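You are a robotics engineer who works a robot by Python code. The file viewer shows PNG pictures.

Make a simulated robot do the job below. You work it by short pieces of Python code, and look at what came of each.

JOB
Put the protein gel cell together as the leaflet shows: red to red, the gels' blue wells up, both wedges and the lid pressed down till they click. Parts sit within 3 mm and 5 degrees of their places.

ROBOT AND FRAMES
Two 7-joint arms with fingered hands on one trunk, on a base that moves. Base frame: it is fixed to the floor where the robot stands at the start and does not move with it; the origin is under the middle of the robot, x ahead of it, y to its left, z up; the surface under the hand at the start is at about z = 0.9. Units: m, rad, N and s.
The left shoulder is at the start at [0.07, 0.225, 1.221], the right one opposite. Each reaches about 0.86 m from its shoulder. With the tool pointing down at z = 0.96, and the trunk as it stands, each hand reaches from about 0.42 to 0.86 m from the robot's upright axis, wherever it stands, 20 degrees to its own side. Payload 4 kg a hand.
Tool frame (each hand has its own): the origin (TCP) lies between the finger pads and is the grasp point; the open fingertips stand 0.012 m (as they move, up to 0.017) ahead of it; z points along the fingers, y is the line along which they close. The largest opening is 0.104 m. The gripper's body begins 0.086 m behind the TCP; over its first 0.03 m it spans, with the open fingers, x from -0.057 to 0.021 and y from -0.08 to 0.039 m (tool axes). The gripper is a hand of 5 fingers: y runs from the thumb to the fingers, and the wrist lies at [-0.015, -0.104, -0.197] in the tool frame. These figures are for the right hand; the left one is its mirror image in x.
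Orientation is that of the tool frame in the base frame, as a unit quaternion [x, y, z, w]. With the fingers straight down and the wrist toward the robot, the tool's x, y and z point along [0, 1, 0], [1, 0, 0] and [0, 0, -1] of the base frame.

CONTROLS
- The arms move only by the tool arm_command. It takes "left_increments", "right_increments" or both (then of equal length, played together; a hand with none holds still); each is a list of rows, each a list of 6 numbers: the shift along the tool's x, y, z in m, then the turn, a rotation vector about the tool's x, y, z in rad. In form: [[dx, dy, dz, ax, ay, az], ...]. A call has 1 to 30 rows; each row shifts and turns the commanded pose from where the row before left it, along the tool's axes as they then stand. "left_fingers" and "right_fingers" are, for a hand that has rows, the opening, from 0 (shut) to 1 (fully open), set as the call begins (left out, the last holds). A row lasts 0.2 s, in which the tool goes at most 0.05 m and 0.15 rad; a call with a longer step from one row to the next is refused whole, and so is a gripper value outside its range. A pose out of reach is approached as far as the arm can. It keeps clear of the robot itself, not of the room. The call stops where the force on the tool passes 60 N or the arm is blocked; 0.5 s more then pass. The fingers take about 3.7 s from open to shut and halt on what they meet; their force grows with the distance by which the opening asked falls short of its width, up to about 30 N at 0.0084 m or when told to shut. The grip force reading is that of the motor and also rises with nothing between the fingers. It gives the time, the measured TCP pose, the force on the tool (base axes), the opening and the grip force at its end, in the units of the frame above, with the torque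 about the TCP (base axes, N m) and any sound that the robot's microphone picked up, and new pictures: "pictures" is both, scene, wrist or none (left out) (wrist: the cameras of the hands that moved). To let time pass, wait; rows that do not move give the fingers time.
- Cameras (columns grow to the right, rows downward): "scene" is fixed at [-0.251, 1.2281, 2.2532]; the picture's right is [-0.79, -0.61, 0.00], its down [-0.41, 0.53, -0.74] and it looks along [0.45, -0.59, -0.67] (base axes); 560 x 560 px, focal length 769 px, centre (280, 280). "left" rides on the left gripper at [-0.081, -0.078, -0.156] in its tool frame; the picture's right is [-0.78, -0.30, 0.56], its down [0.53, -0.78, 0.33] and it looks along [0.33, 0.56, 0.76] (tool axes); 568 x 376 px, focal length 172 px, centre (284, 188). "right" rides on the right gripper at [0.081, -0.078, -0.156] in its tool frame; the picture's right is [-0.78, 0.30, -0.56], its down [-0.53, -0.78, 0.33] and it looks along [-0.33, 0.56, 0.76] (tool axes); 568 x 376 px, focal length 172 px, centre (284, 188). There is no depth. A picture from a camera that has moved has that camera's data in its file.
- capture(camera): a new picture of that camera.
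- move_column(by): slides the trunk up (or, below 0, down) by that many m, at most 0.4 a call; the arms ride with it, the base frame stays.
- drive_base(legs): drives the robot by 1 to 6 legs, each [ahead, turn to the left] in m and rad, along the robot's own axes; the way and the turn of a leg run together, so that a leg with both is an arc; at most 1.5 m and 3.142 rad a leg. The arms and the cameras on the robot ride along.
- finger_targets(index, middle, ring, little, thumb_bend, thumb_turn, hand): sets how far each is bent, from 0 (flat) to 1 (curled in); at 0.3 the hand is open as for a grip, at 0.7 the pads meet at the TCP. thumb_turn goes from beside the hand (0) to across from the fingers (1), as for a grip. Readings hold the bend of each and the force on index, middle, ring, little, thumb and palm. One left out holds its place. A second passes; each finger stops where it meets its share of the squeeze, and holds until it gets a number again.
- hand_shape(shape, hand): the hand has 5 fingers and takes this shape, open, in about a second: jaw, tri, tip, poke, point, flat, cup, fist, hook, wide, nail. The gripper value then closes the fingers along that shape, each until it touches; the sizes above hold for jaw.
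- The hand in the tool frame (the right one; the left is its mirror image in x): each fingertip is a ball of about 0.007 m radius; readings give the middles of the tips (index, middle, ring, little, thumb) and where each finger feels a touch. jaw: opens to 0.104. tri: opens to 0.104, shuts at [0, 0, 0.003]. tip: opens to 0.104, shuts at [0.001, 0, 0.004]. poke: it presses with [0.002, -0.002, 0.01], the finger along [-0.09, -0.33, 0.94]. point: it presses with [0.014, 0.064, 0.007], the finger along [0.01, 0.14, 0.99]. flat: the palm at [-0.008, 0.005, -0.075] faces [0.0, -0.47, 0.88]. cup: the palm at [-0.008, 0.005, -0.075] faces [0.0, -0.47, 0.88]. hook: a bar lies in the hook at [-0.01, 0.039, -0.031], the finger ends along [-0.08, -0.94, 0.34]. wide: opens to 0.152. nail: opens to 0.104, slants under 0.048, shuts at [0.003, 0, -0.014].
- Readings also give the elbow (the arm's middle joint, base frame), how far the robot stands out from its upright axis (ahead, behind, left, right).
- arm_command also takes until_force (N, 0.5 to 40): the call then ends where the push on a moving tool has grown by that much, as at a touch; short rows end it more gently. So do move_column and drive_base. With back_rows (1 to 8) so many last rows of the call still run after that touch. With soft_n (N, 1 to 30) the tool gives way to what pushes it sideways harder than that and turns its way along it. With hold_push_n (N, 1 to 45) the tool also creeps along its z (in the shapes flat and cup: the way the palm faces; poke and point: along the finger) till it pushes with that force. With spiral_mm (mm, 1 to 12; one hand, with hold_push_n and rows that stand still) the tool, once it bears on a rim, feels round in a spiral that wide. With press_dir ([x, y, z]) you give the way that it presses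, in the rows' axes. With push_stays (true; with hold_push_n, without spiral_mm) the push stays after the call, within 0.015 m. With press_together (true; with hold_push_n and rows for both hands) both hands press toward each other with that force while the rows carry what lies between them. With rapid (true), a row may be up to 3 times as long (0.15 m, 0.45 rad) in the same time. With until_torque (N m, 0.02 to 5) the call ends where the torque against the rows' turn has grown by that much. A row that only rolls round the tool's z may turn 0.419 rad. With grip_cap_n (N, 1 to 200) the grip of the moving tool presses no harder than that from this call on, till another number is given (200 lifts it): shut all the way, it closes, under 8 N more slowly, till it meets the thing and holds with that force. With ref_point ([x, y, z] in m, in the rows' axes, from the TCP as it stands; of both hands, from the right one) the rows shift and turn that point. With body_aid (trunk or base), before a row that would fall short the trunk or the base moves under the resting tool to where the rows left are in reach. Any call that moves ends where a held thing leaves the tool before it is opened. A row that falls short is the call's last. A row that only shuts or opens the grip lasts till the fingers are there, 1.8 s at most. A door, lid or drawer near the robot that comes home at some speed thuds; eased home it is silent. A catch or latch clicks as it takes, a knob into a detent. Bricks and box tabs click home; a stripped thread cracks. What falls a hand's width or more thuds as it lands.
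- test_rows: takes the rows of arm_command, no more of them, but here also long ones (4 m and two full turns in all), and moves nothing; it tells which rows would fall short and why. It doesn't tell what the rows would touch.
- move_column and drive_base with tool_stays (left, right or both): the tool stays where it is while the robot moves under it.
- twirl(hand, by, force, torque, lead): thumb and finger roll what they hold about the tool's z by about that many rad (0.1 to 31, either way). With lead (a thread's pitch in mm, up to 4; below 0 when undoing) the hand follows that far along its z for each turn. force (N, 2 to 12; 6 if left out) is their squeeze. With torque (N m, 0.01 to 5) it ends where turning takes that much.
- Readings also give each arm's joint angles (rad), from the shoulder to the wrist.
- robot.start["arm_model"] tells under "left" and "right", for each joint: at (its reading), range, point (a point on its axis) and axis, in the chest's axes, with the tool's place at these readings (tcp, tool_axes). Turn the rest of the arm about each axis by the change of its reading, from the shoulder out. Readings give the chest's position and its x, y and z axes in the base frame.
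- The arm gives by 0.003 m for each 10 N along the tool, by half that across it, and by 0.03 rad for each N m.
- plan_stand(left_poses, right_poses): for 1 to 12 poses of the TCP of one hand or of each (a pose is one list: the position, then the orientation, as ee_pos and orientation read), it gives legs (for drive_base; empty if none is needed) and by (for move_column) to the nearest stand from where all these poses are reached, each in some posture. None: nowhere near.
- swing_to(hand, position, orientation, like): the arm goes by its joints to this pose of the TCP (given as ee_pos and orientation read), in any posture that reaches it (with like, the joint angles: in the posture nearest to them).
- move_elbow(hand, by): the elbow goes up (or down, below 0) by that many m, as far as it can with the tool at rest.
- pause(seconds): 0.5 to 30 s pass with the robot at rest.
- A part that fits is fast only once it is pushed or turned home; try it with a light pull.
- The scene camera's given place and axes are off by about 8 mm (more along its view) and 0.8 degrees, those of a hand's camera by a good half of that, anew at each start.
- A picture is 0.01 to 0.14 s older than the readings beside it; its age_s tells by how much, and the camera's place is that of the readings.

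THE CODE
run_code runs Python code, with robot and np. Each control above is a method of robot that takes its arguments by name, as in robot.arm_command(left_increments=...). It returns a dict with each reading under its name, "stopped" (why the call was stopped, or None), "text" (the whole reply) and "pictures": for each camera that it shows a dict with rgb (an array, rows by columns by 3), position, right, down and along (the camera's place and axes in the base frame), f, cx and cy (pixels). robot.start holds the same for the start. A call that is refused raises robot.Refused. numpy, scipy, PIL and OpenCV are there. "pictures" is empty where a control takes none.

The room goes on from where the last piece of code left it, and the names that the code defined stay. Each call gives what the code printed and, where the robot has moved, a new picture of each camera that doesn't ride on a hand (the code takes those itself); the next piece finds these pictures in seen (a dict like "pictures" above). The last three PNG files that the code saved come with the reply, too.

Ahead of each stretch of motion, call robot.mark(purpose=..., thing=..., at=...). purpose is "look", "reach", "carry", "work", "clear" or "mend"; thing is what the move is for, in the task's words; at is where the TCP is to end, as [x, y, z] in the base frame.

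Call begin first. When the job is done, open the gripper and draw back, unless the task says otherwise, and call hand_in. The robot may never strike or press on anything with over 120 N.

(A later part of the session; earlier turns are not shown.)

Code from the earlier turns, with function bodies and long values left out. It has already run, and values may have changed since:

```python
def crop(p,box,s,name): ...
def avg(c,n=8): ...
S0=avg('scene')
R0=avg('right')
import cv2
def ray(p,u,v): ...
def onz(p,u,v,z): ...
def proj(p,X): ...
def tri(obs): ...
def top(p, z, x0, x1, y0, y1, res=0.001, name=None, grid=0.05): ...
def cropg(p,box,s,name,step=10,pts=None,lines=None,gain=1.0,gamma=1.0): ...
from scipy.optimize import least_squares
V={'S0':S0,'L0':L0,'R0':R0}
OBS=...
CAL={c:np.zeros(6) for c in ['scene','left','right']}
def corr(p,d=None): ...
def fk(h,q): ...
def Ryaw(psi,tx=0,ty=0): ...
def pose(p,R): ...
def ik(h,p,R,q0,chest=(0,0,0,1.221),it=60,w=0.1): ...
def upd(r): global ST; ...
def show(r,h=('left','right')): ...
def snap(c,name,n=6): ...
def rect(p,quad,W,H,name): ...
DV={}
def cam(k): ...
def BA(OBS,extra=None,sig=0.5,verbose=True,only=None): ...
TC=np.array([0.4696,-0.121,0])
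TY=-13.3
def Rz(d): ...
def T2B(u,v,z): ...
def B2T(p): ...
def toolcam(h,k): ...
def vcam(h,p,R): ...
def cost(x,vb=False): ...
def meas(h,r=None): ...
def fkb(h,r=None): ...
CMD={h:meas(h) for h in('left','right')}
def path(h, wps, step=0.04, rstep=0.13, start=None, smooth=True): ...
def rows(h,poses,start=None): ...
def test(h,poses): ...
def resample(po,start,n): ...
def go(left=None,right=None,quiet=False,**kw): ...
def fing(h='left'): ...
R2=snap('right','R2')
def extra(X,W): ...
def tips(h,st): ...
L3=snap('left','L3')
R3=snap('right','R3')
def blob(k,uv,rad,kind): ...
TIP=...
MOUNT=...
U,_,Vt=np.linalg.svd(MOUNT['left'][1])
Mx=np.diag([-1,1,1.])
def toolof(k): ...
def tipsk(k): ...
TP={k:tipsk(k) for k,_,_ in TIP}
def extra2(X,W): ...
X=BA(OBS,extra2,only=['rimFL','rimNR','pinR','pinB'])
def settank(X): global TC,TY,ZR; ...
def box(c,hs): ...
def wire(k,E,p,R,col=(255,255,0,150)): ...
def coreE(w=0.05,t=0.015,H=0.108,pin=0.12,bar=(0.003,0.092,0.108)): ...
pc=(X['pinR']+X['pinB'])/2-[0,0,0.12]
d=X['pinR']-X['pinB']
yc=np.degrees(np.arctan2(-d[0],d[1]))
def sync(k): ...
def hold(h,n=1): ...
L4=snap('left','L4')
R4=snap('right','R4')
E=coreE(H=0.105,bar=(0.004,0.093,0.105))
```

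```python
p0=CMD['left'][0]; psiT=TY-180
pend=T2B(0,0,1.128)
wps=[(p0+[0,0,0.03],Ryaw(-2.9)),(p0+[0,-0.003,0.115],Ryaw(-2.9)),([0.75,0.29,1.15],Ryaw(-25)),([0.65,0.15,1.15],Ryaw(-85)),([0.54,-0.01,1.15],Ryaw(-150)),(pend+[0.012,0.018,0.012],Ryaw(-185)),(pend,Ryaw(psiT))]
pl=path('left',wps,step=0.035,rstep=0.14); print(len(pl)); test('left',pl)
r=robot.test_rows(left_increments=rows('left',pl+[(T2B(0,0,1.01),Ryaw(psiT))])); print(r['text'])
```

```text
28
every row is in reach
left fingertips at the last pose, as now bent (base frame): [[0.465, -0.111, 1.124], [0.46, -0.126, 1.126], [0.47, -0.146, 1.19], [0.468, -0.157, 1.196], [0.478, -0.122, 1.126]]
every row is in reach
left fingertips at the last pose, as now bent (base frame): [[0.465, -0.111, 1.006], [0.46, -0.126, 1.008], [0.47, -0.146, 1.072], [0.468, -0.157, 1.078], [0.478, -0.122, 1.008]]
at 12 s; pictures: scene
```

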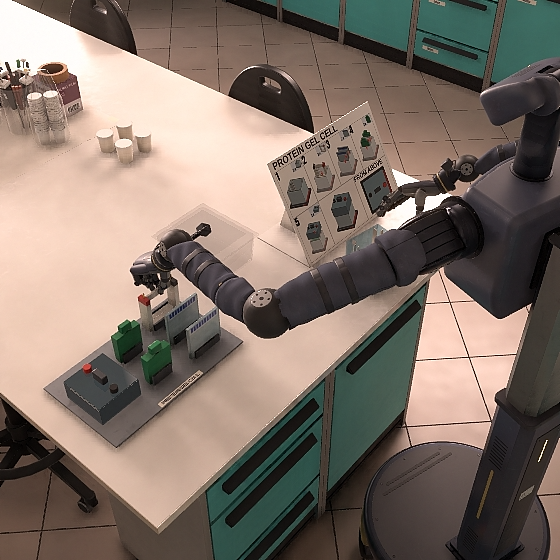

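```python
robot.mark(purpose='carry',thing='electrode core',at=list(T2B(0,0,1.018)))
r=go(left=[(p0+[0,0,dz],Ryaw(-2.9)) for dz in(0.008,0.022,0.045,0.075,0.105)]); fing()
L5=snap('left','L5');R5=snap('right','R5')
def inhand(k,p,R): pt,Rt=toolof(k); return Rt.T@(p-pt),Rt.T@R
def fromhand(k,g): pt,Rt=toolof(k); return pt+Rt@g[0],Rt@g[1]
G=inhand('L4',pc,Rz(yc)); print(G)
cropg(L5,(250,170,390,300),8,'a.png',lines=wire('L5',E,*fromhand('L5',G)),gamma=0.8);cropg(R5,(20,0,180,140),7,'b.png',lines=wire('R5',E,*fromhand('L5',G)),gamma=0.8)
```

```text
left meas-cmd mm [-0.3 -0.5 -0.7] fk [ 0.4  0.7 -0.5] rot mrad [-2.8  0.1  2.5] 
t 13.2 stopped None base [0.0583, -0.0105, -0.34] chest [0.0602, -0.0105, 1.3327]
left [0.7879, 0.3474, 1.1143] yaw -2.75 z [-0.    -0.003 -1.   ] F [0.0, 0.9, -0.8] M [0.05, 0.05, -0.02] w 0.0001 17.6 q [0.766, 1.283, -0.586, 1.377, 1.148, -1.101, 0.297] el [0.3896, 0.4447, 1.27]
  >> left joints allow a turn about the tool's z of: [1.222, -2.094]
left_shape tri
left_bend [0.69, 0.7, 1.0, 1.0, 0.69, 1.0]
left_finger forces [9.2, 8.3, 0.0, 0.1, 17.5, 0.1]
left_fingertips [[-0.0077, 0.0062, 0.0051], [0.0078, 0.0075, 0.0029], [0.0259, -0.0045, -0.0648], [0.0376, -0.0057, -0.0703], [0.001, -0.0092, 0.0033]]
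left_touch [[-0.0088, 0.0019, 0.0033], [0.0079, 0.0024, 0.0031], None, None, [0.0007, -0.0036, 0.0028]]
(array([ 4.11614781e-04, -9.87907642e-05,  1.00793687e-01]), array([[-4.81314665e-03,  9.99987957e-01, -9.59381646e-04],
       [ 9.99988352e-01,  4.81279949e-03, -3.63837845e-04],
       [-3.59216152e-04, -9.61121677e-04, -9.99999474e-01]]))
at 13 s; pictures: scene, a.png, b.png
```

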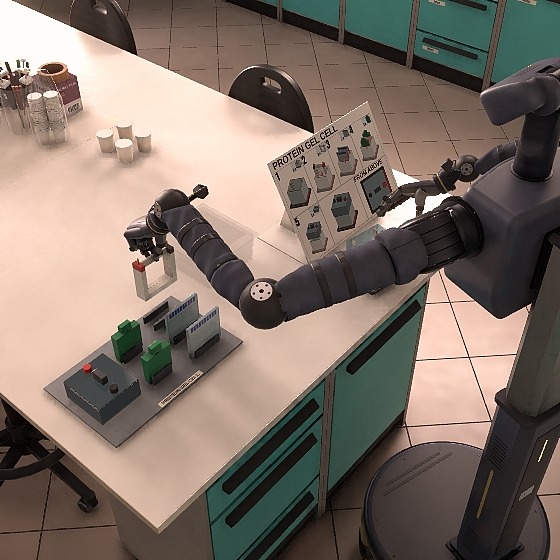

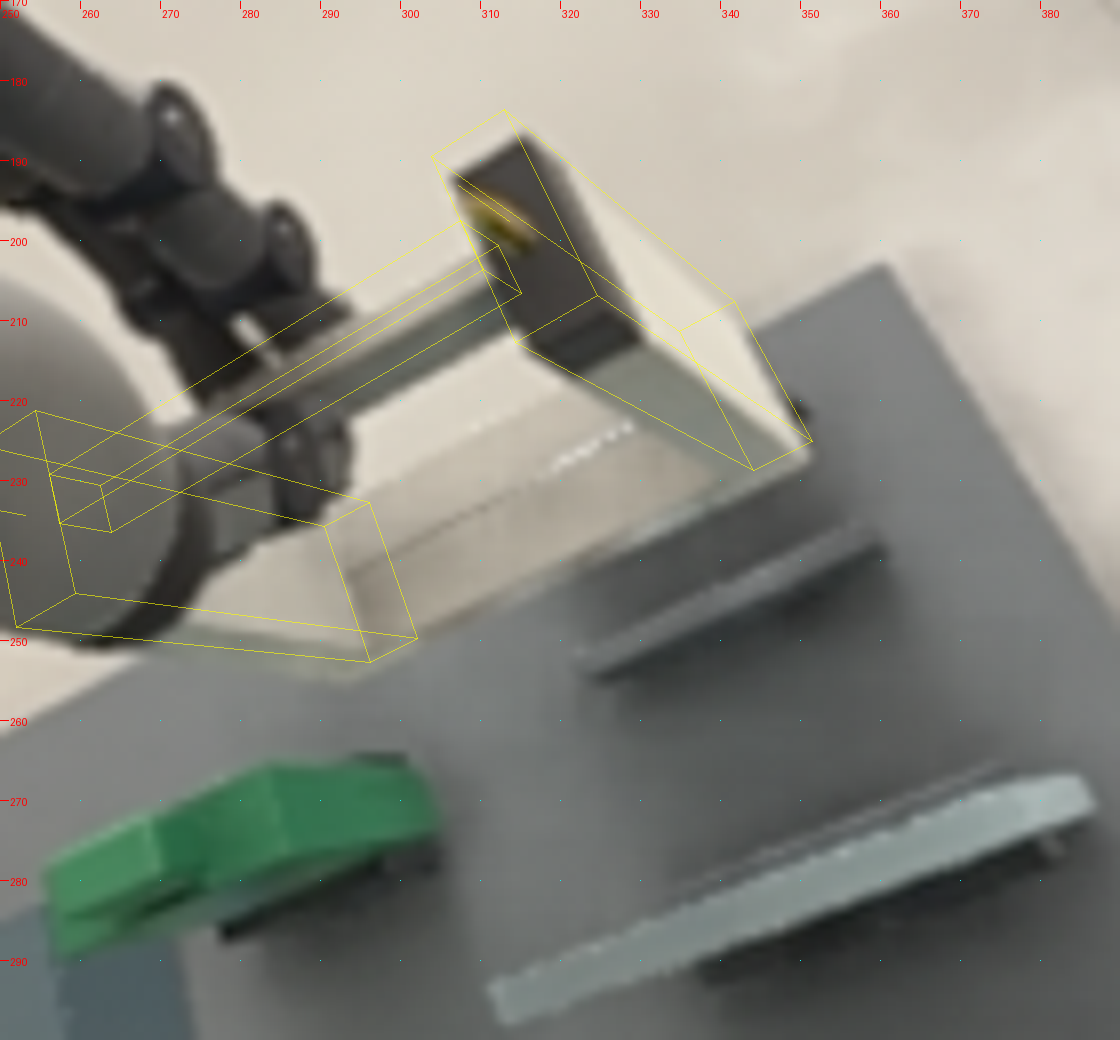

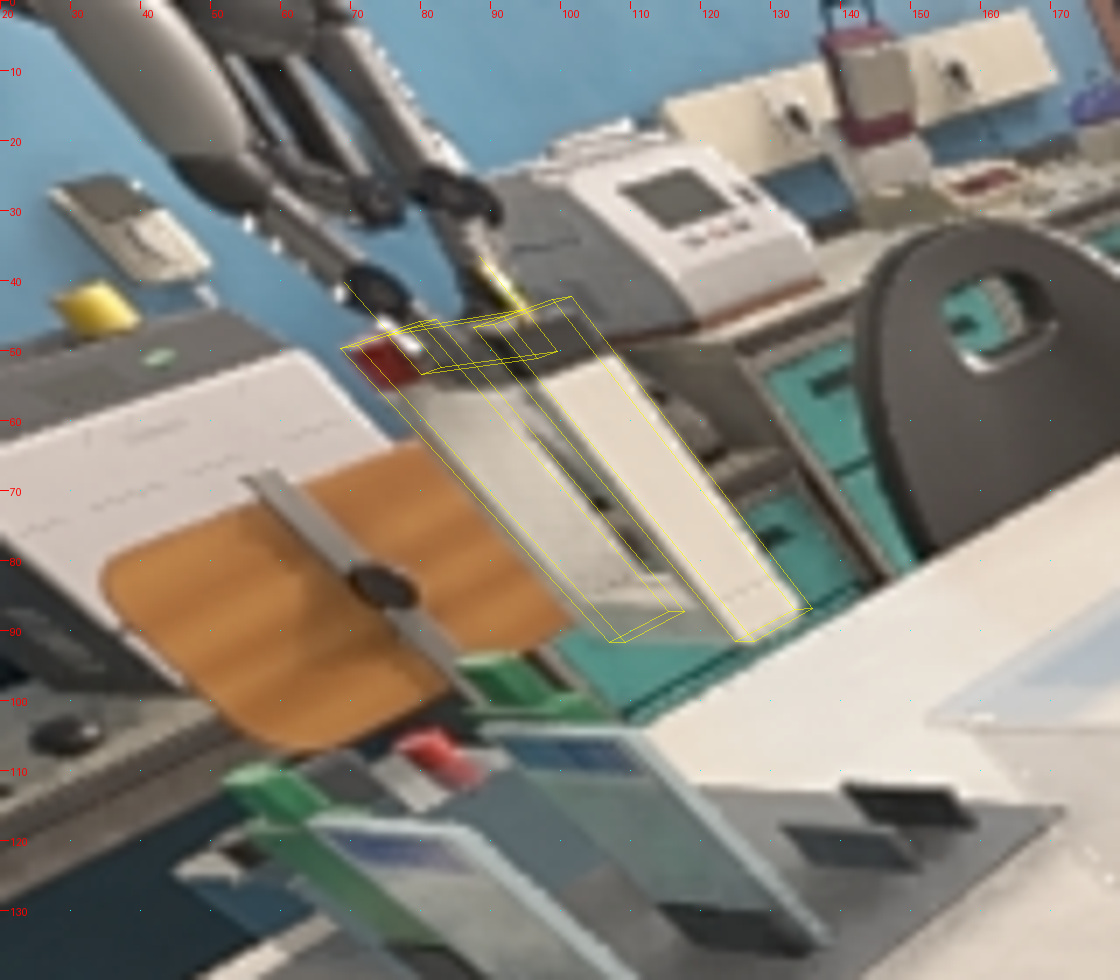

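```python
wps=[([0.775,0.325,1.145],Ryaw(-12)),([0.74,0.275,1.152],Ryaw(-32)),([0.65,0.15,1.152],Ryaw(-85)),([0.54,-0.01,1.15],Ryaw(-150)),(pend+[0.012,0.018,0.010],Ryaw(-185)),(pend-[0,0,0.004],Ryaw(psiT))]
pl=path('left',wps,step=0.035,rstep=0.13); print(len(pl))
r=go(left=pl); fing(); show(r,'right')
L6=snap('left','L6');R6=snap('right','R6')
def tankE():
    E=[box([0,0,ZR-0.046],[0.052,0.0552,0.046])]
    for s in(-1,1):
        for u in(-.0286,-.0173,.0173,.0286): E.append(box([u,s*0.0492,ZR-0.0045],[.0012,.003,0]))
        for t in(-1,1): E.append(box([t*0.042,s*0.0377,ZR-0.0045],[.006,.001,0]))
    return np.concatenate(E)
def tw(k): return wire(k,tankE(),TC,Rz(TY),(0,255,0,150))
cropg(L6,(250,160,400,300),8,'a.png',lines=wire('L6',E,*fromhand('L6',G))+tw('L6'),gamma=0.8);cropg(R6,(0,40,280,310),4,'b.png',lines=wire('R6',E,*fromhand('L6',G))+tw('R6'),gamma=0.8);crop(L6,(0,0,568,376),2,'c.png')
```

```text
26
left meas-cmd mm [-0.2 -1.2  1.3] fk [-0.8 -1.3  1.4] rot mrad [ 1.2 -1.6  2.7] 
t 19.5 stopped None base [0.0583, -0.0105, -0.34] chest [0.0586, -0.0103, 1.3316]
left [0.4683, -0.1207, 1.1253] yaw 166.35 z [ 0.002  0.001 -1.   ] F [-0.2, 0.0, 0.1] M [0.02, 0.0, 0.04] w 0.0 3.0 q [1.468, 0.309, -1.454, 1.489, 2.098, -1.812, -1.765] el [0.5259, 0.1481, 1.3015]
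  >> left joints allow a turn about the tool's z of: [1.396, -4.363]
  >> heard: thud
left_shape tri
left_bend [0.7, 0.71, 0.99, 1.0, 0.7, 1.0]
left_finger forces [0.0, 0.0, 0.0, 0.1, 0.0, 0.0]
left_fingertips [[-0.0097, 0.0036, 0.0039], [0.0095, 0.0054, 0.0031], [0.0248, -0.0051, -0.0616], [0.0367, -0.0069, -0.0673], [0.0007, -0.0045, 0.0013]]
t 19.5 stopped None base [0.0583, -0.0105, -0.34] chest [0.0586, -0.0103, 1.3316]
right [0.4852, -0.2606, 0.9801] yaw -0.29 z [ 0.004  0.706 -0.708] F [0.8, 0.1, -0.2] M [0.02, 0.0, 0.04] w 0.104 0.1 q [1.07, 0.958, -1.628, 1.792, -1.429, 0.267, -2.744] el [0.1315, -0.5474, 1.2338]
  >> left joints allow a turn about the tool's z of: [1.396, -4.363]
  >> heard: thud
at 20 s; pictures: scene, a.png, b.png, c.png
```

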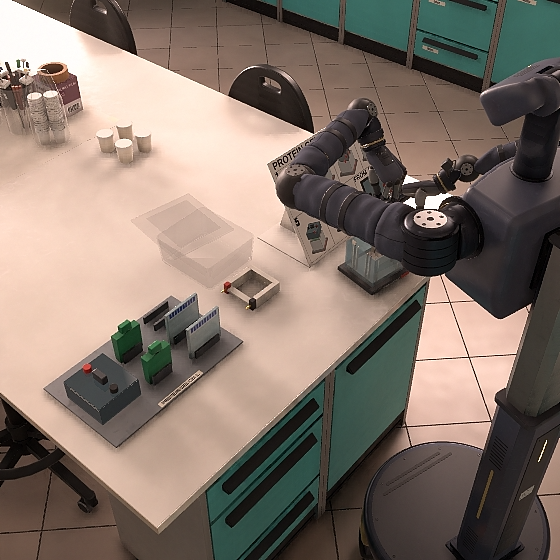

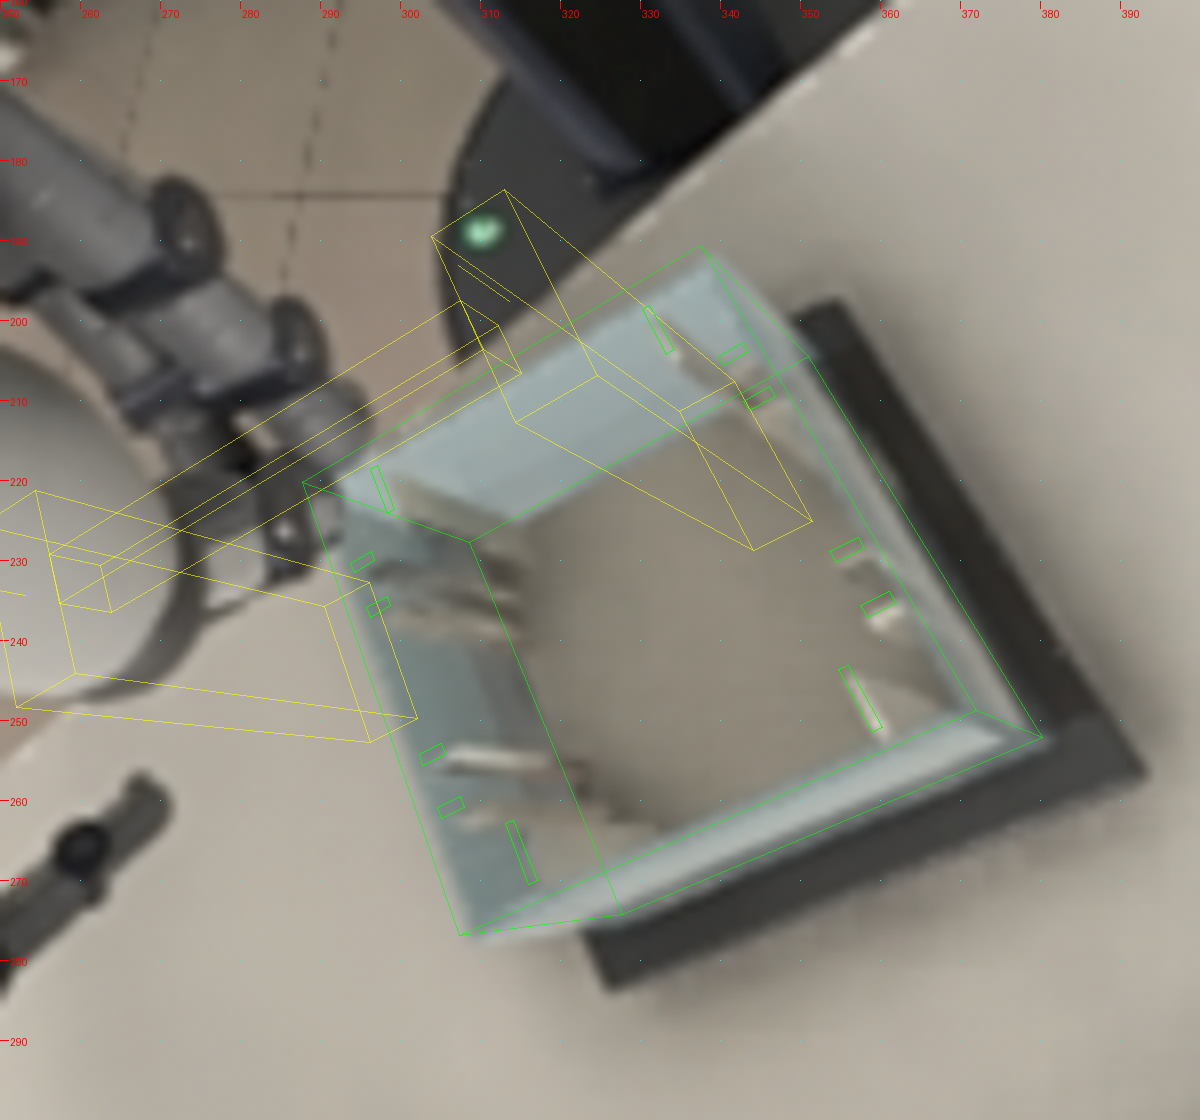

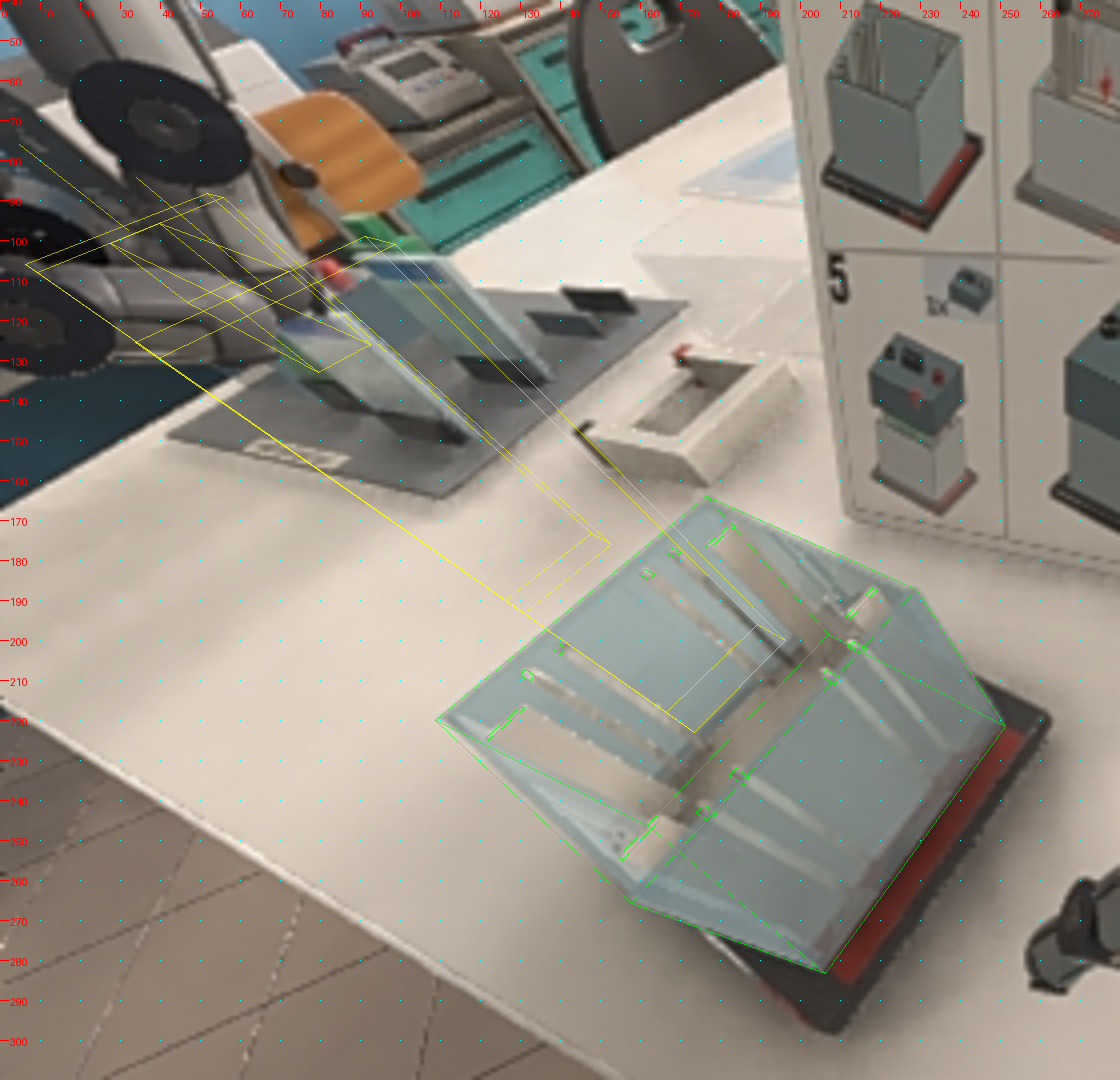

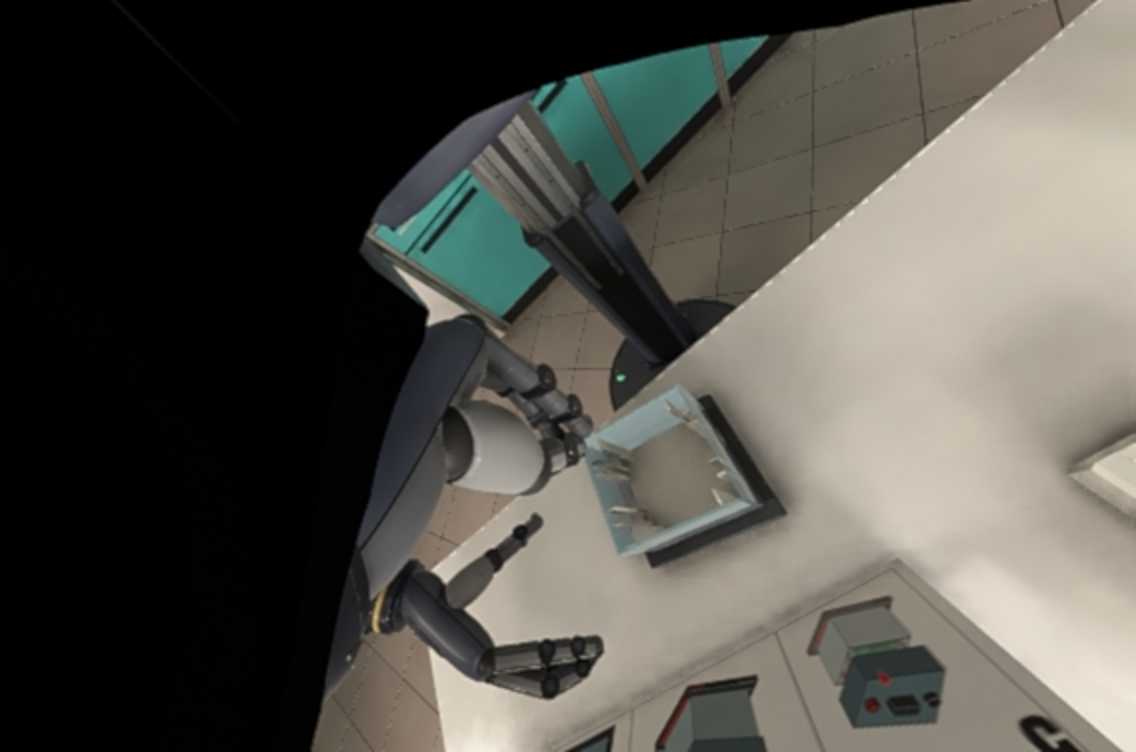

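```python
S6=snap('scene','S6')
def enh(p,box,s,name,step=10,**kw):
    a=p['rgb'].astype(np.float32); g=cv2.GaussianBlur(a,(0,0),6); b=np.clip((a-g)*5+g*0.7,0,255).astype(np.uint8)
    return cropg(dict(rgb=b),box,s,name,step,**kw)
enh(S0,(120,180,300,320),6.5,'a.png');enh(S6,(120,180,300,320),6.5,'b.png');enh(R6,(130,60,220,170),10,'c.png');
```

```text
at 20 s; pictures: a.png, b.png, c.png
```

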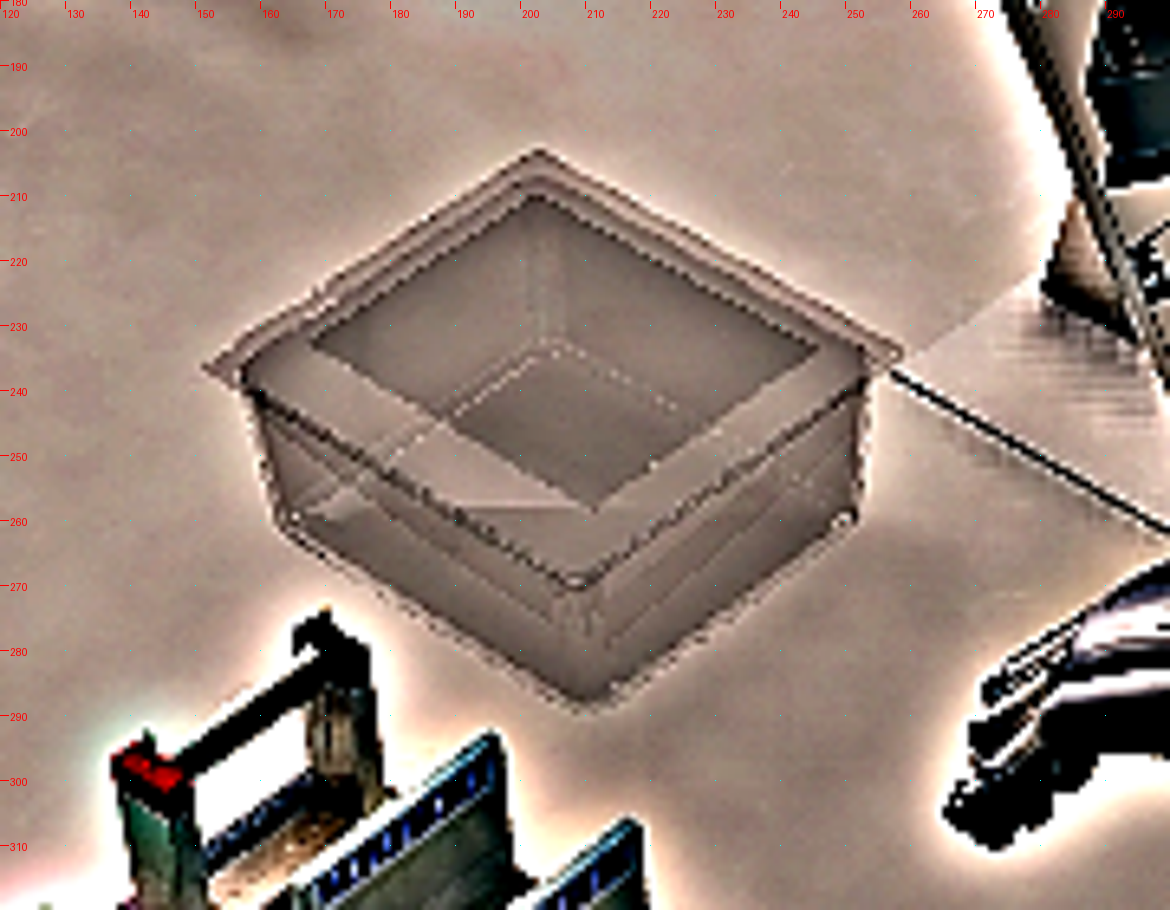

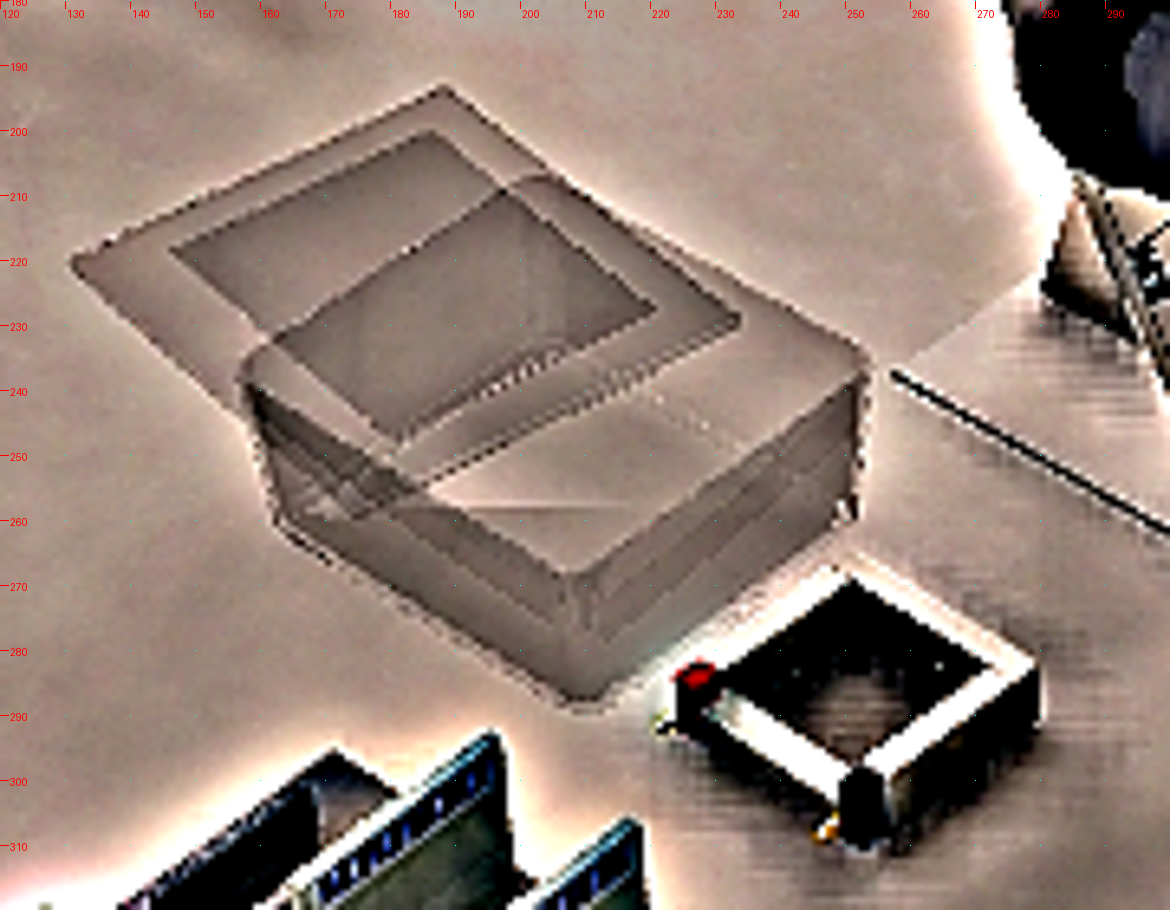

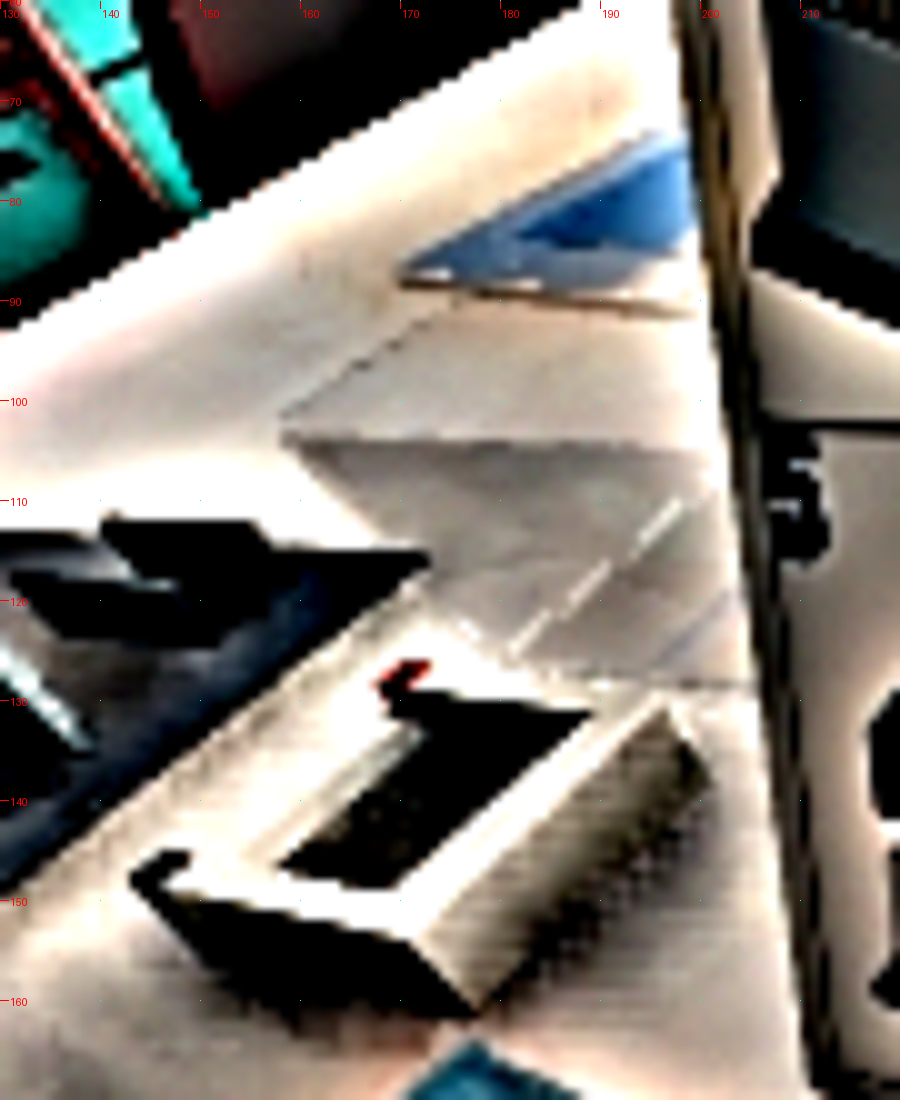

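```python
cropg(L6,(280,180,400,292),9,'a.png',gamma=1.0);cropg(L6,(380,190,568,376),6,'b.png');cropg(L4,(200,160,480,376),4.5,'c.png')
```

```text
at 20 s; pictures: a.png, b.png, c.png
```

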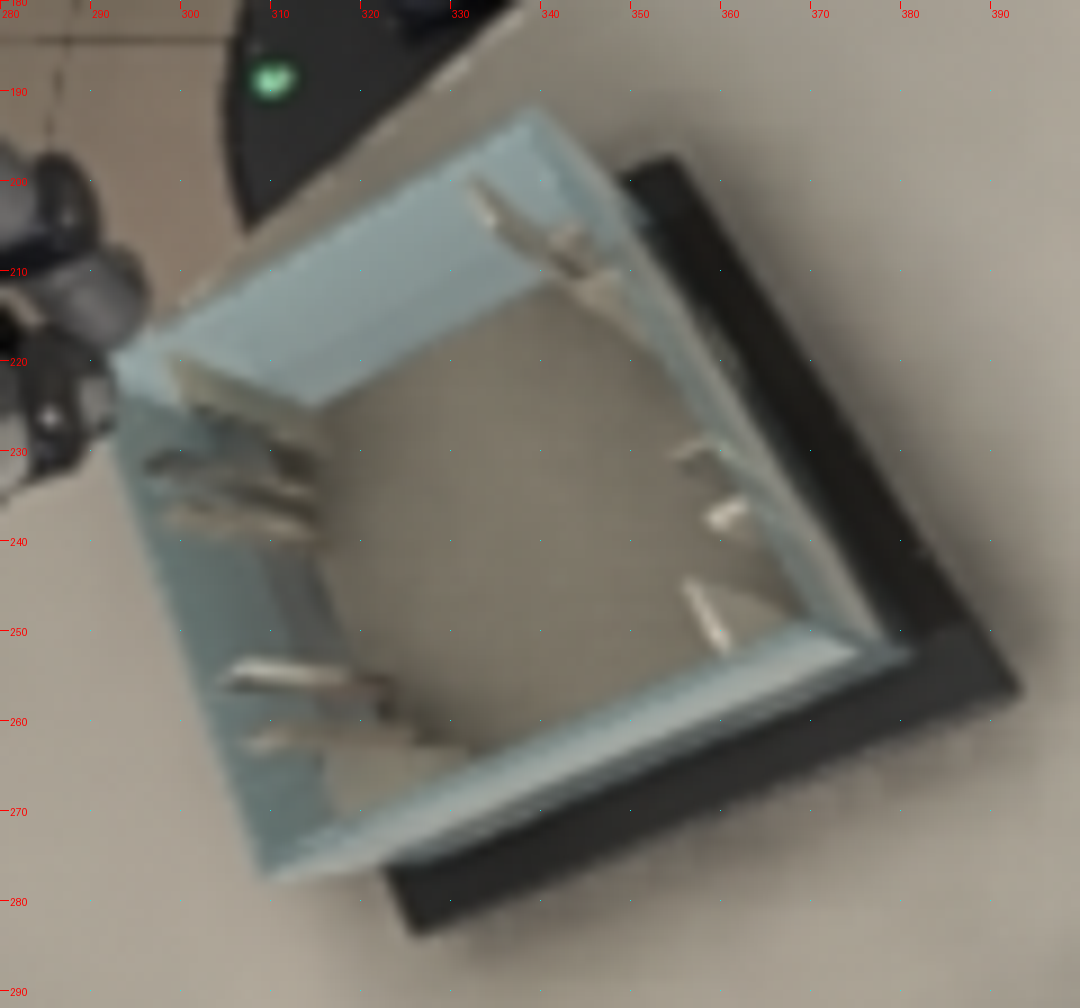

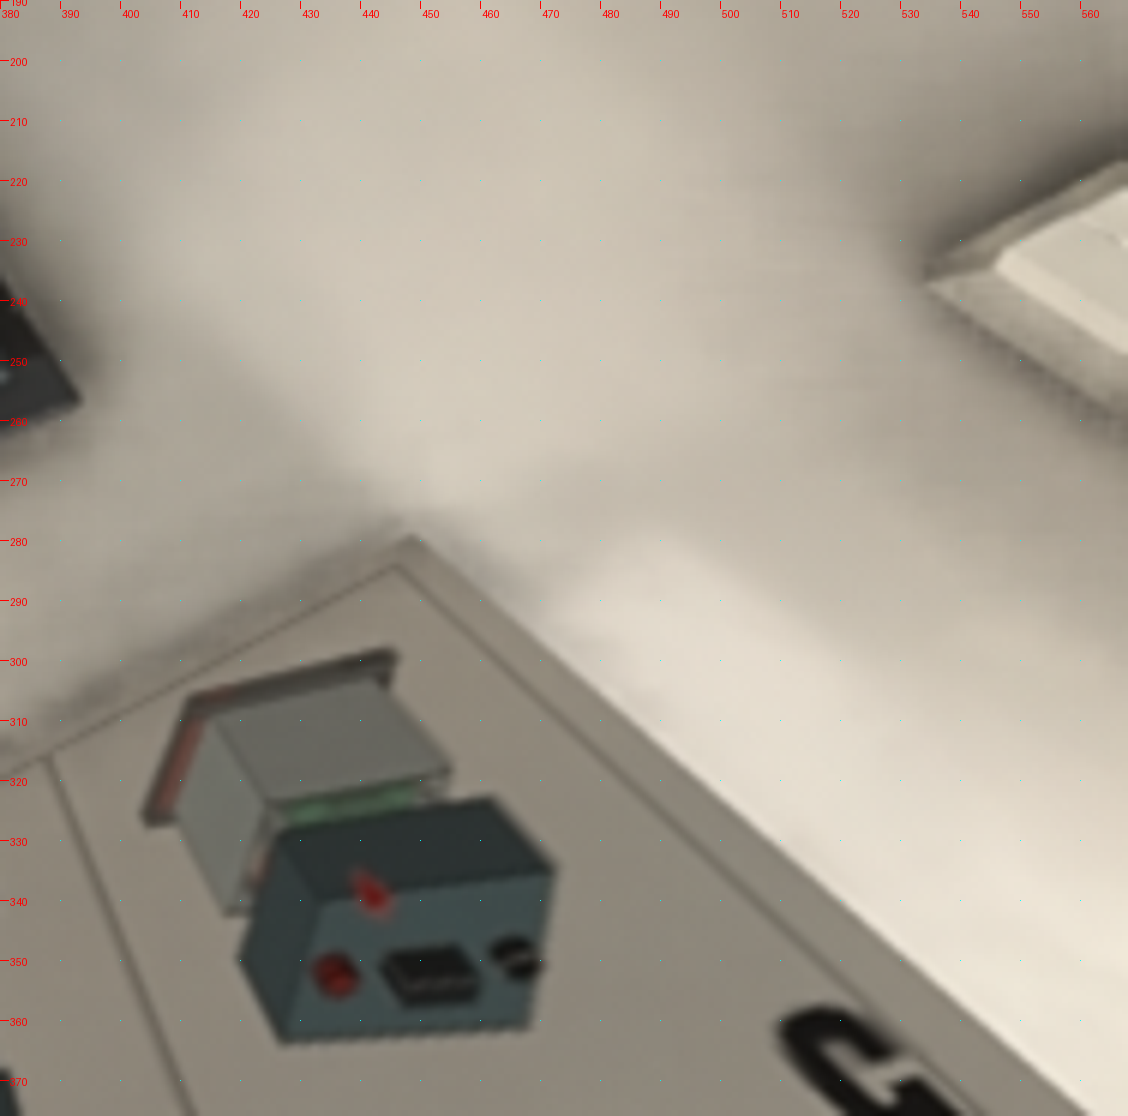

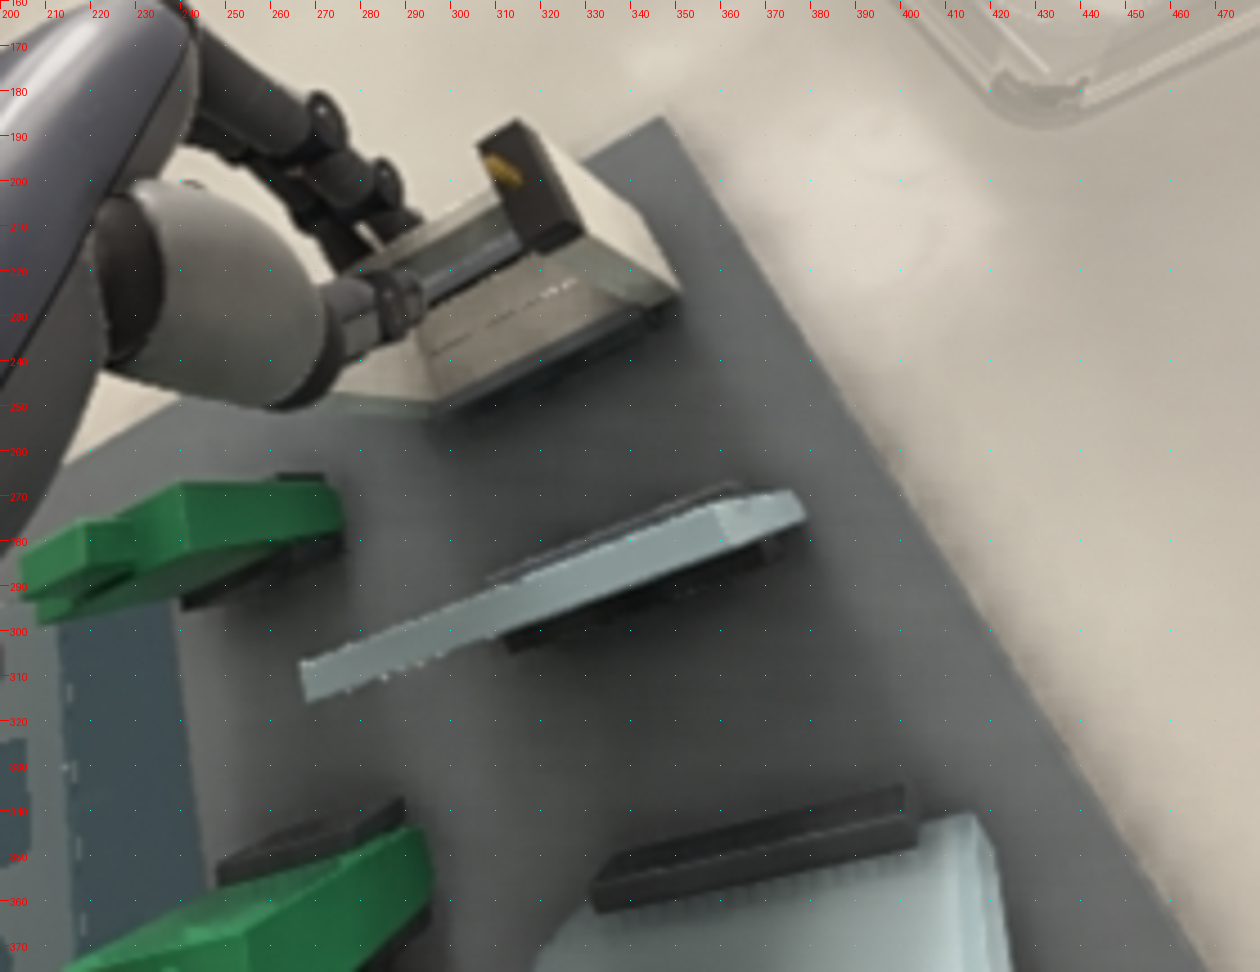

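```python
def proj(p,X):
    X=np.asarray(X,float)-np.array(p['position']); z=X@np.array(p['along']); x=X@np.array(p['right'])/z; y=X@np.array(p['down'])/z
    s=p['f']*(1+p.get('k1',0)*(x*x+y*y))
    return np.stack([p['cx']+s*x,p['cy']+s*y],-1)
def ray(p,u,v):
    xd,yd=(u-p['cx'])/p['f'],(v-p['cy'])/p['f']; x,y=xd,yd
    for i in range(8): s=1+p.get('k1',0)*(x*x+y*y); x,y=xd/s,yd/s
    d=np.array(p['along'])+np.array(p['right'])*x+np.array(p['down'])*y
    return np.array(p['position']),d/np.linalg.norm(d)
INT={c:np.zeros(2) for c in CAL}
def corr2(p,d,i):
    q=corr(p,d); q['f']=p['f']*(1+i[0]); q['k1']=i[1]; return q
def cam(k):
    p=V[k]; return corr2(p,CAL[p['cam']]+DV.get(k,np.zeros(6)),INT[p['cam']])
def BA(OBS,extra=None,sig=0.5,verbose=True,only=None,pi=(0.01,0.005),keep=True):
    names=list(OBS); cams=['scene','left','right']
    used=sorted({k for n in names for k in OBS[n]}); vs=[k for k in used if V[k]['cam']!='scene']
    X0=[tri([(cam(k),*uv) for k,uv in OBS[n].items()])[0] for n in names]
    x0=np.concatenate([CAL[c] for c in cams]+[INT[c] for c in cams]+[DV.get(k,np.zeros(6)) for k in vs]+X0); o=24+6*len(vs)
    pr={'scene':np.array([.006,.006,.012,.008,.008,.008]),'left':np.array([.003,.003,.005,.005,.005,.005])};pr['right']=pr['left']
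    pv=np.array([.0006]*3+[.0015]*3)
    idx={k:[i for i,n in enumerate(names) if k in OBS[n]] for k in used}; UV={k:np.array([OBS[names[i]][k] for i in idx[k]],float) for k in used}
    def un(x): return {c:x[6*i:6*i+6] for i,c in enumerate(cams)},{c:x[18+2*i:20+2*i] for i,c in enumerate(cams)},{k:x[24+6*i:30+6*i] for i,k in enumerate(vs)},x[o:].reshape(-1,3)
    def f(x):
        C,I,D,XX=un(x)
        W={k:corr2(V[k],C[V[k]['cam']]+D.get(k,0),I[V[k]['cam']]) for k in used}
        r=[C[c]/pr[c] for c in cams]+[I[c]/pi for c in cams]+[D[k]/pv for k in vs]
        for k in used: r.append(((proj(W[k],XX[idx[k]])-UV[k])/sig).ravel())
        if extra: r+=extra(dict(zip(names,XX)),W)
        return np.concatenate(r)
    s=least_squares(f,x0,loss='soft_l1',f_scale=2,x_scale=0.003)
    cov=np.linalg.inv(s.jac.T@s.jac); sd=np.sqrt(np.diag(cov))
    C,I,D,XX=un(s.x); X=dict(zip(names,XX)); CAL.update(C); DV.update(D); INT.update(I)
    if verbose:
        print('cost',s.cost,len(s.fun))
        for i,c in enumerate(cams): print(c,C[c].round(4),sd[6*i:6*i+6].round(4),I[c].round(4),sd[18+2*i:20+2*i].round(4))
        for i,n in enumerate(names):
            if only is None or n in only: print(n,X[n].round(4),sd[o+3*i:o+3+3*i].round(4),{k:(proj(cam(k),X[n])-uv).round(1).tolist() for k,uv in OBS[n].items()})
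    return X
OBS['rimNL']['L6']=(339.2,191.7);OBS['rimFR']['L6']=(309,278.2);OBS['baseFL']['L6']=(393.8,256.8);OBS['baseFR']['L6']=(326,284.4);OBS['baseNL']['L6']=(354.5,196.8)
OBS['trayFR'].update(L4=(347,185.3),L5=(360.5,202.5));OBS['g2R'].update(L4=(360.3,276.3),L5=(375.3,270.8));OBS['g2L'].update(L4=(267.3,311.5),L5=(311.8,295.7))
OBS['red5']={k:blob(k,uv,rd,'red') for k,uv,rd in [('R3',(234,134),3.5),('L6',(436,352.5),6),('R2',(232.5,177.7),3)]}
OBS['arr5']={k:blob(k,uv,rd,'red') for k,uv,rd in [('R3',(228.5,139.3),3.5),('L6',(442,339),6),('R2',(223.5,178.5),3.5)]}
OBS['grid5']={'R3':(212.3,166.8),'L6':(446,284),'R2':(196,198.7)}
print(OBS['red5'],OBS['arr5'])
X=BA(OBS,extra2,pi=(1e-5,1e-5),only=['rimFL','g2R','trayFR'])
X=BA(OBS,extra2)
```

```text
{'R3': (np.float64(234.16), np.float64(134.3)), 'L6': (np.float64(435.99), np.float64(352.76)), 'R2': (np.float64(232.27), np.float64(175.65))} {'R3': (np.float64(228.6), np.float64(139.26)), 'L6': (np.float64(442.1), np.float64(339.18)), 'R2': (np.float64(223.98), np.float64(178.19))}
cost 60.26674200050293 340
scene [-0.0024  0.0026 -0.0063 -0.0079  0.0038  0.0085] [0.0049 0.0051 0.0046 0.0027 0.0025 0.0025] [-0.  0.] [0. 0.]
left [ 0.0004 -0.0003 -0.0081  0.001   0.0008 -0.0035] [0.001  0.0008 0.0012 0.0019 0.002  0.002 ] [-0. -0.] [0. 0.]
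right [-0.0007 -0.0075 -0.0078  0.      0.0012  0.0051] [0.001  0.0011 0.0013 0.0019 0.002  0.002 ] [-0.  0.] [0. 0.]
trayFR [0.8299 0.2722 0.9067] [0.001  0.0007 0.0016] {'R0': [0.2, 0.0], 'L0': [0.2, -0.1], 'L2': [-0.3, -0.0], 'R2': [-0.9, -0.1], 'R3': [0.5, 0.3], 'L3': [0.3, -0.1], 'L1': [0.0, -0.4], 'L4': [0.0, -0.1], 'L5': [-0.1, 0.1]}
g2R [0.7082 0.3034 1.0082] [0.0007 0.0007 0.0015] {'S0': [-0.3, 0.1], 'R0': [-0.6, 0.1], 'L0': [-0.1, -0.0], 'L2': [0.4, 0.4], 'L3': [-0.3, -0.1], 'L1': [-0.1, -0.3], 'L4': [-0.2, -0.4], 'L5': [1.6, -0.0]}
rimFL [ 0.5334 -0.078   1.0037] [0.0006 0.0007 0.0012] {'R2': [-0.1, 0.2], 'L1': [0.0, -0.2], 'R3': [-0.1, -0.1]}
cost 55.67443378443213 340
scene [-0.0027  0.0028  0.0003 -0.008   0.0039  0.0088] [0.005  0.0052 0.0102 0.0027 0.0026 0.0025] [-0.0055  0.0007] [0.0057 0.005 ]
left [ 0.0006 -0.0002 -0.0054  0.0006 -0.0003 -0.0032] [0.001  0.0008 0.0018 0.0019 0.0022 0.002 ] [-0.0066 -0.0021] [0.0043 0.0018]
right [-0.0001 -0.0071 -0.007   0.0005  0.0007  0.0053] [0.0011 0.0011 0.0017 0.002  0.0025 0.002 ] [-0.0068  0.0021] [0.0042 0.0013]
trayNR [0.5832 0.2856 0.907 ] [0.0008 0.0008 0.0016] {'S0': [-0.1, 0.1], 'R0': [0.2, 0.2], 'L0': [-0.1, 0.0], 'L1': [0.6, -0.7], 'L2': [-0.3, 0.1], 'R3': [-0.5, -0.1]}
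trayFR [0.8298 0.2727 0.9071] [0.001  0.0008 0.0017] {'R0': [0.3, 0.2], 'L0': [0.1, -0.1], 'L2': [-0.4, 0.0], 'R2': [-0.8, -0.0], 'R3': [0.5, 0.4], 'L3': [0.3, -0.1], 'L1': [0.0, -0.4], 'L4': [-0.0, -0.1], 'L5': [-0.2, 0.2]}
pinR [0.7924 0.3925 1.0275] [0.0012 0.0011 0.0015] {'S0': [0.1, 0.1], 'R0': [0.2, -0.1], 'L0': [-0.1, 0.0], 'R3': [-0.5, -0.3]}
pinB [0.7878 0.305  1.0276] [0.001  0.0008 0.0015] {'S0': [0.1, -0.2], 'R0': [0.2, 0.0], 'L0': [-0.1, -0.3], 'L2': [0.2, 0.9], 'R2': [0.3, 0.0], 'R3': [0.0, 0.1], 'L3': [-0.3, 0.2]}
g1R [0.64   0.3065 1.0072] [0.0008 0.0008 0.0015] {'S0': [-0.8, -0.5], 'R0': [-0.5, 0.0], 'L0': [0.2, -0.7], 'L2': [0.4, 0.0], 'L1': [-0.1, -0.6]}
g1L [0.6438 0.4062 1.0078] [0.001  0.0011 0.0016] {'S0': [0.1, 0.2], 'L0': [-0.1, 0.8], 'L2': [0.1, -0.4]}
g2R [0.7089 0.3038 1.0077] [0.0008 0.0008 0.0015] {'S0': [-0.4, 0.2], 'R0': [-0.4, 0.1], 'L0': [-0.2, 0.0], 'L2': [0.3, 0.3], 'L3': [-0.3, -0.0], 'L1': [-0.1, -0.3], 'L4': [-0.2, -0.3], 'L5': [1.6, -0.0]}
g2L [0.7138 0.403  1.0078] [0.0008 0.0011 0.0015] {'S0': [-0.4, 0.2], 'R0': [0.1, -0.1], 'L3': [0.5, -0.2], 'L4': [-0.0, 0.3], 'L5': [-0.2, 0.0]}
trayNL [0.6034 0.6814 0.9072] [0.0014 0.0019 0.0017] {'S0': [0.4, -0.2], 'L0': [-1.0, 1.0], 'L2': [-0.2, -0.1], 'R3': [0.5, 0.1]}
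baseFL [ 0.5483 -0.0675  0.9117] [0.0007 0.0008 0.0021] {'R0': [0.1, 0.5], 'L0': [-0.4, -0.1], 'R1': [0.1, -0.0], 'L1': [0.2, 0.0], 'L6': [0.2, -0.1]}
baseNL [ 0.4229 -0.0375  0.914 ] [0.0008 0.0008 0.002 ] {'R0': [-0.5, -0.5], 'L0': [0.5, 0.0], 'R1': [0.0, -0.1], 'L6': [0.1, -0.0]}
baseFR [ 0.5159 -0.2016  0.9111] [0.0009 0.0009 0.0017] {'R0': [-0.3, -0.3], 'R1': [0.4, 0.0], 'R2': [0.3, 0.1], 'R3': [-0.3, -0.0], 'L6': [0.0, -0.1]}
baseNR [ 0.3898 -0.1703  0.9137] [0.0011 0.0011 0.0028] {'R1': [-0.5, -0.2], 'L1': [0.2, 0.0], 'R2': [0.3, -0.0]}
rimFR [ 0.5067 -0.1854  1.0034] [0.0008 0.0008 0.0012] {'R0': [0.3, 0.0], 'L1': [-0.1, 0.2], 'S0': [0.3, -0.1], 'R2': [0.5, -0.4], 'R3': [-0.1, 0.1], 'L6': [-0.2, -0.0]}
rimNR [ 0.406  -0.1608  1.0035] [0.0008 0.0008 0.0012] {'R1': [-0.7, 0.4], 'L1': [-0.0, -0.0], 'S0': [-0.1, -0.0], 'R2': [-0.3, -0.4], 'R3': [0.8, 0.2]}
rimNL [ 0.4324 -0.0536  1.0034] [0.0007 0.0007 0.0012] {'R1': [0.1, 0.0], 'R0': [0.2, -0.5], 'R2': [-0.4, 0.4], 'R3': [-0.1, -0.1], 'L6': [-0.2, -0.1]}
leafTL [ 0.7612 -0.0448  1.1634] [0.0011 0.0008 0.0014] {'S0': [0.4, 0.2], 'R0': [-0.1, -0.3], 'R1': [0.3, -0.3], 'L1': [0.4, 0.3], 'R2': [-0.1, -0.1]}
rimFL [ 0.533  -0.0783  1.0033] [0.0007 0.0007 0.0012] {'R2': [0.0, 0.3], 'L1': [0.2, -0.2], 'R3': [-0.1, -0.0]}
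dotR [ 0.6115 -0.4031  0.9614] [0.0014 0.0015 0.0018] {'R3': [0.0, -0.1], 'R0': [-0.1, -0.0], 'S0': [0.2, -0.0], 'L1': [-0.0, 0.1]}
dotB [ 0.6193 -0.3354  0.9595] [0.0013 0.0013 0.0017] {'R3': [-0.0, 0.0], 'R0': [0.6, 0.5], 'S0': [-0.1, 0.1], 'L1': [-0.3, 0.2]}
red5 [ 0.6465 -0.1082  0.9776] [0.0009 0.0008 0.0017] {'R3': [-0.4, 0.2], 'L6': [0.0, 0.2], 'R2': [0.1, 0.2]}
arr5 [ 0.6424 -0.0935  0.9684] [0.0009 0.0008 0.0017] {'R3': [-0.2, 0.0], 'L6': [0.1, -0.0], 'R2': [0.3, 0.1]}
grid5 [ 0.6126 -0.0417  0.9126] [0.0008 0.0009 0.002 ] {'R3': [0.4, 0.1], 'L6': [-0.2, -0.0], 'R2': [-0.4, -0.5]}
at 20 s; pictures: none, as the robot has not moved
```

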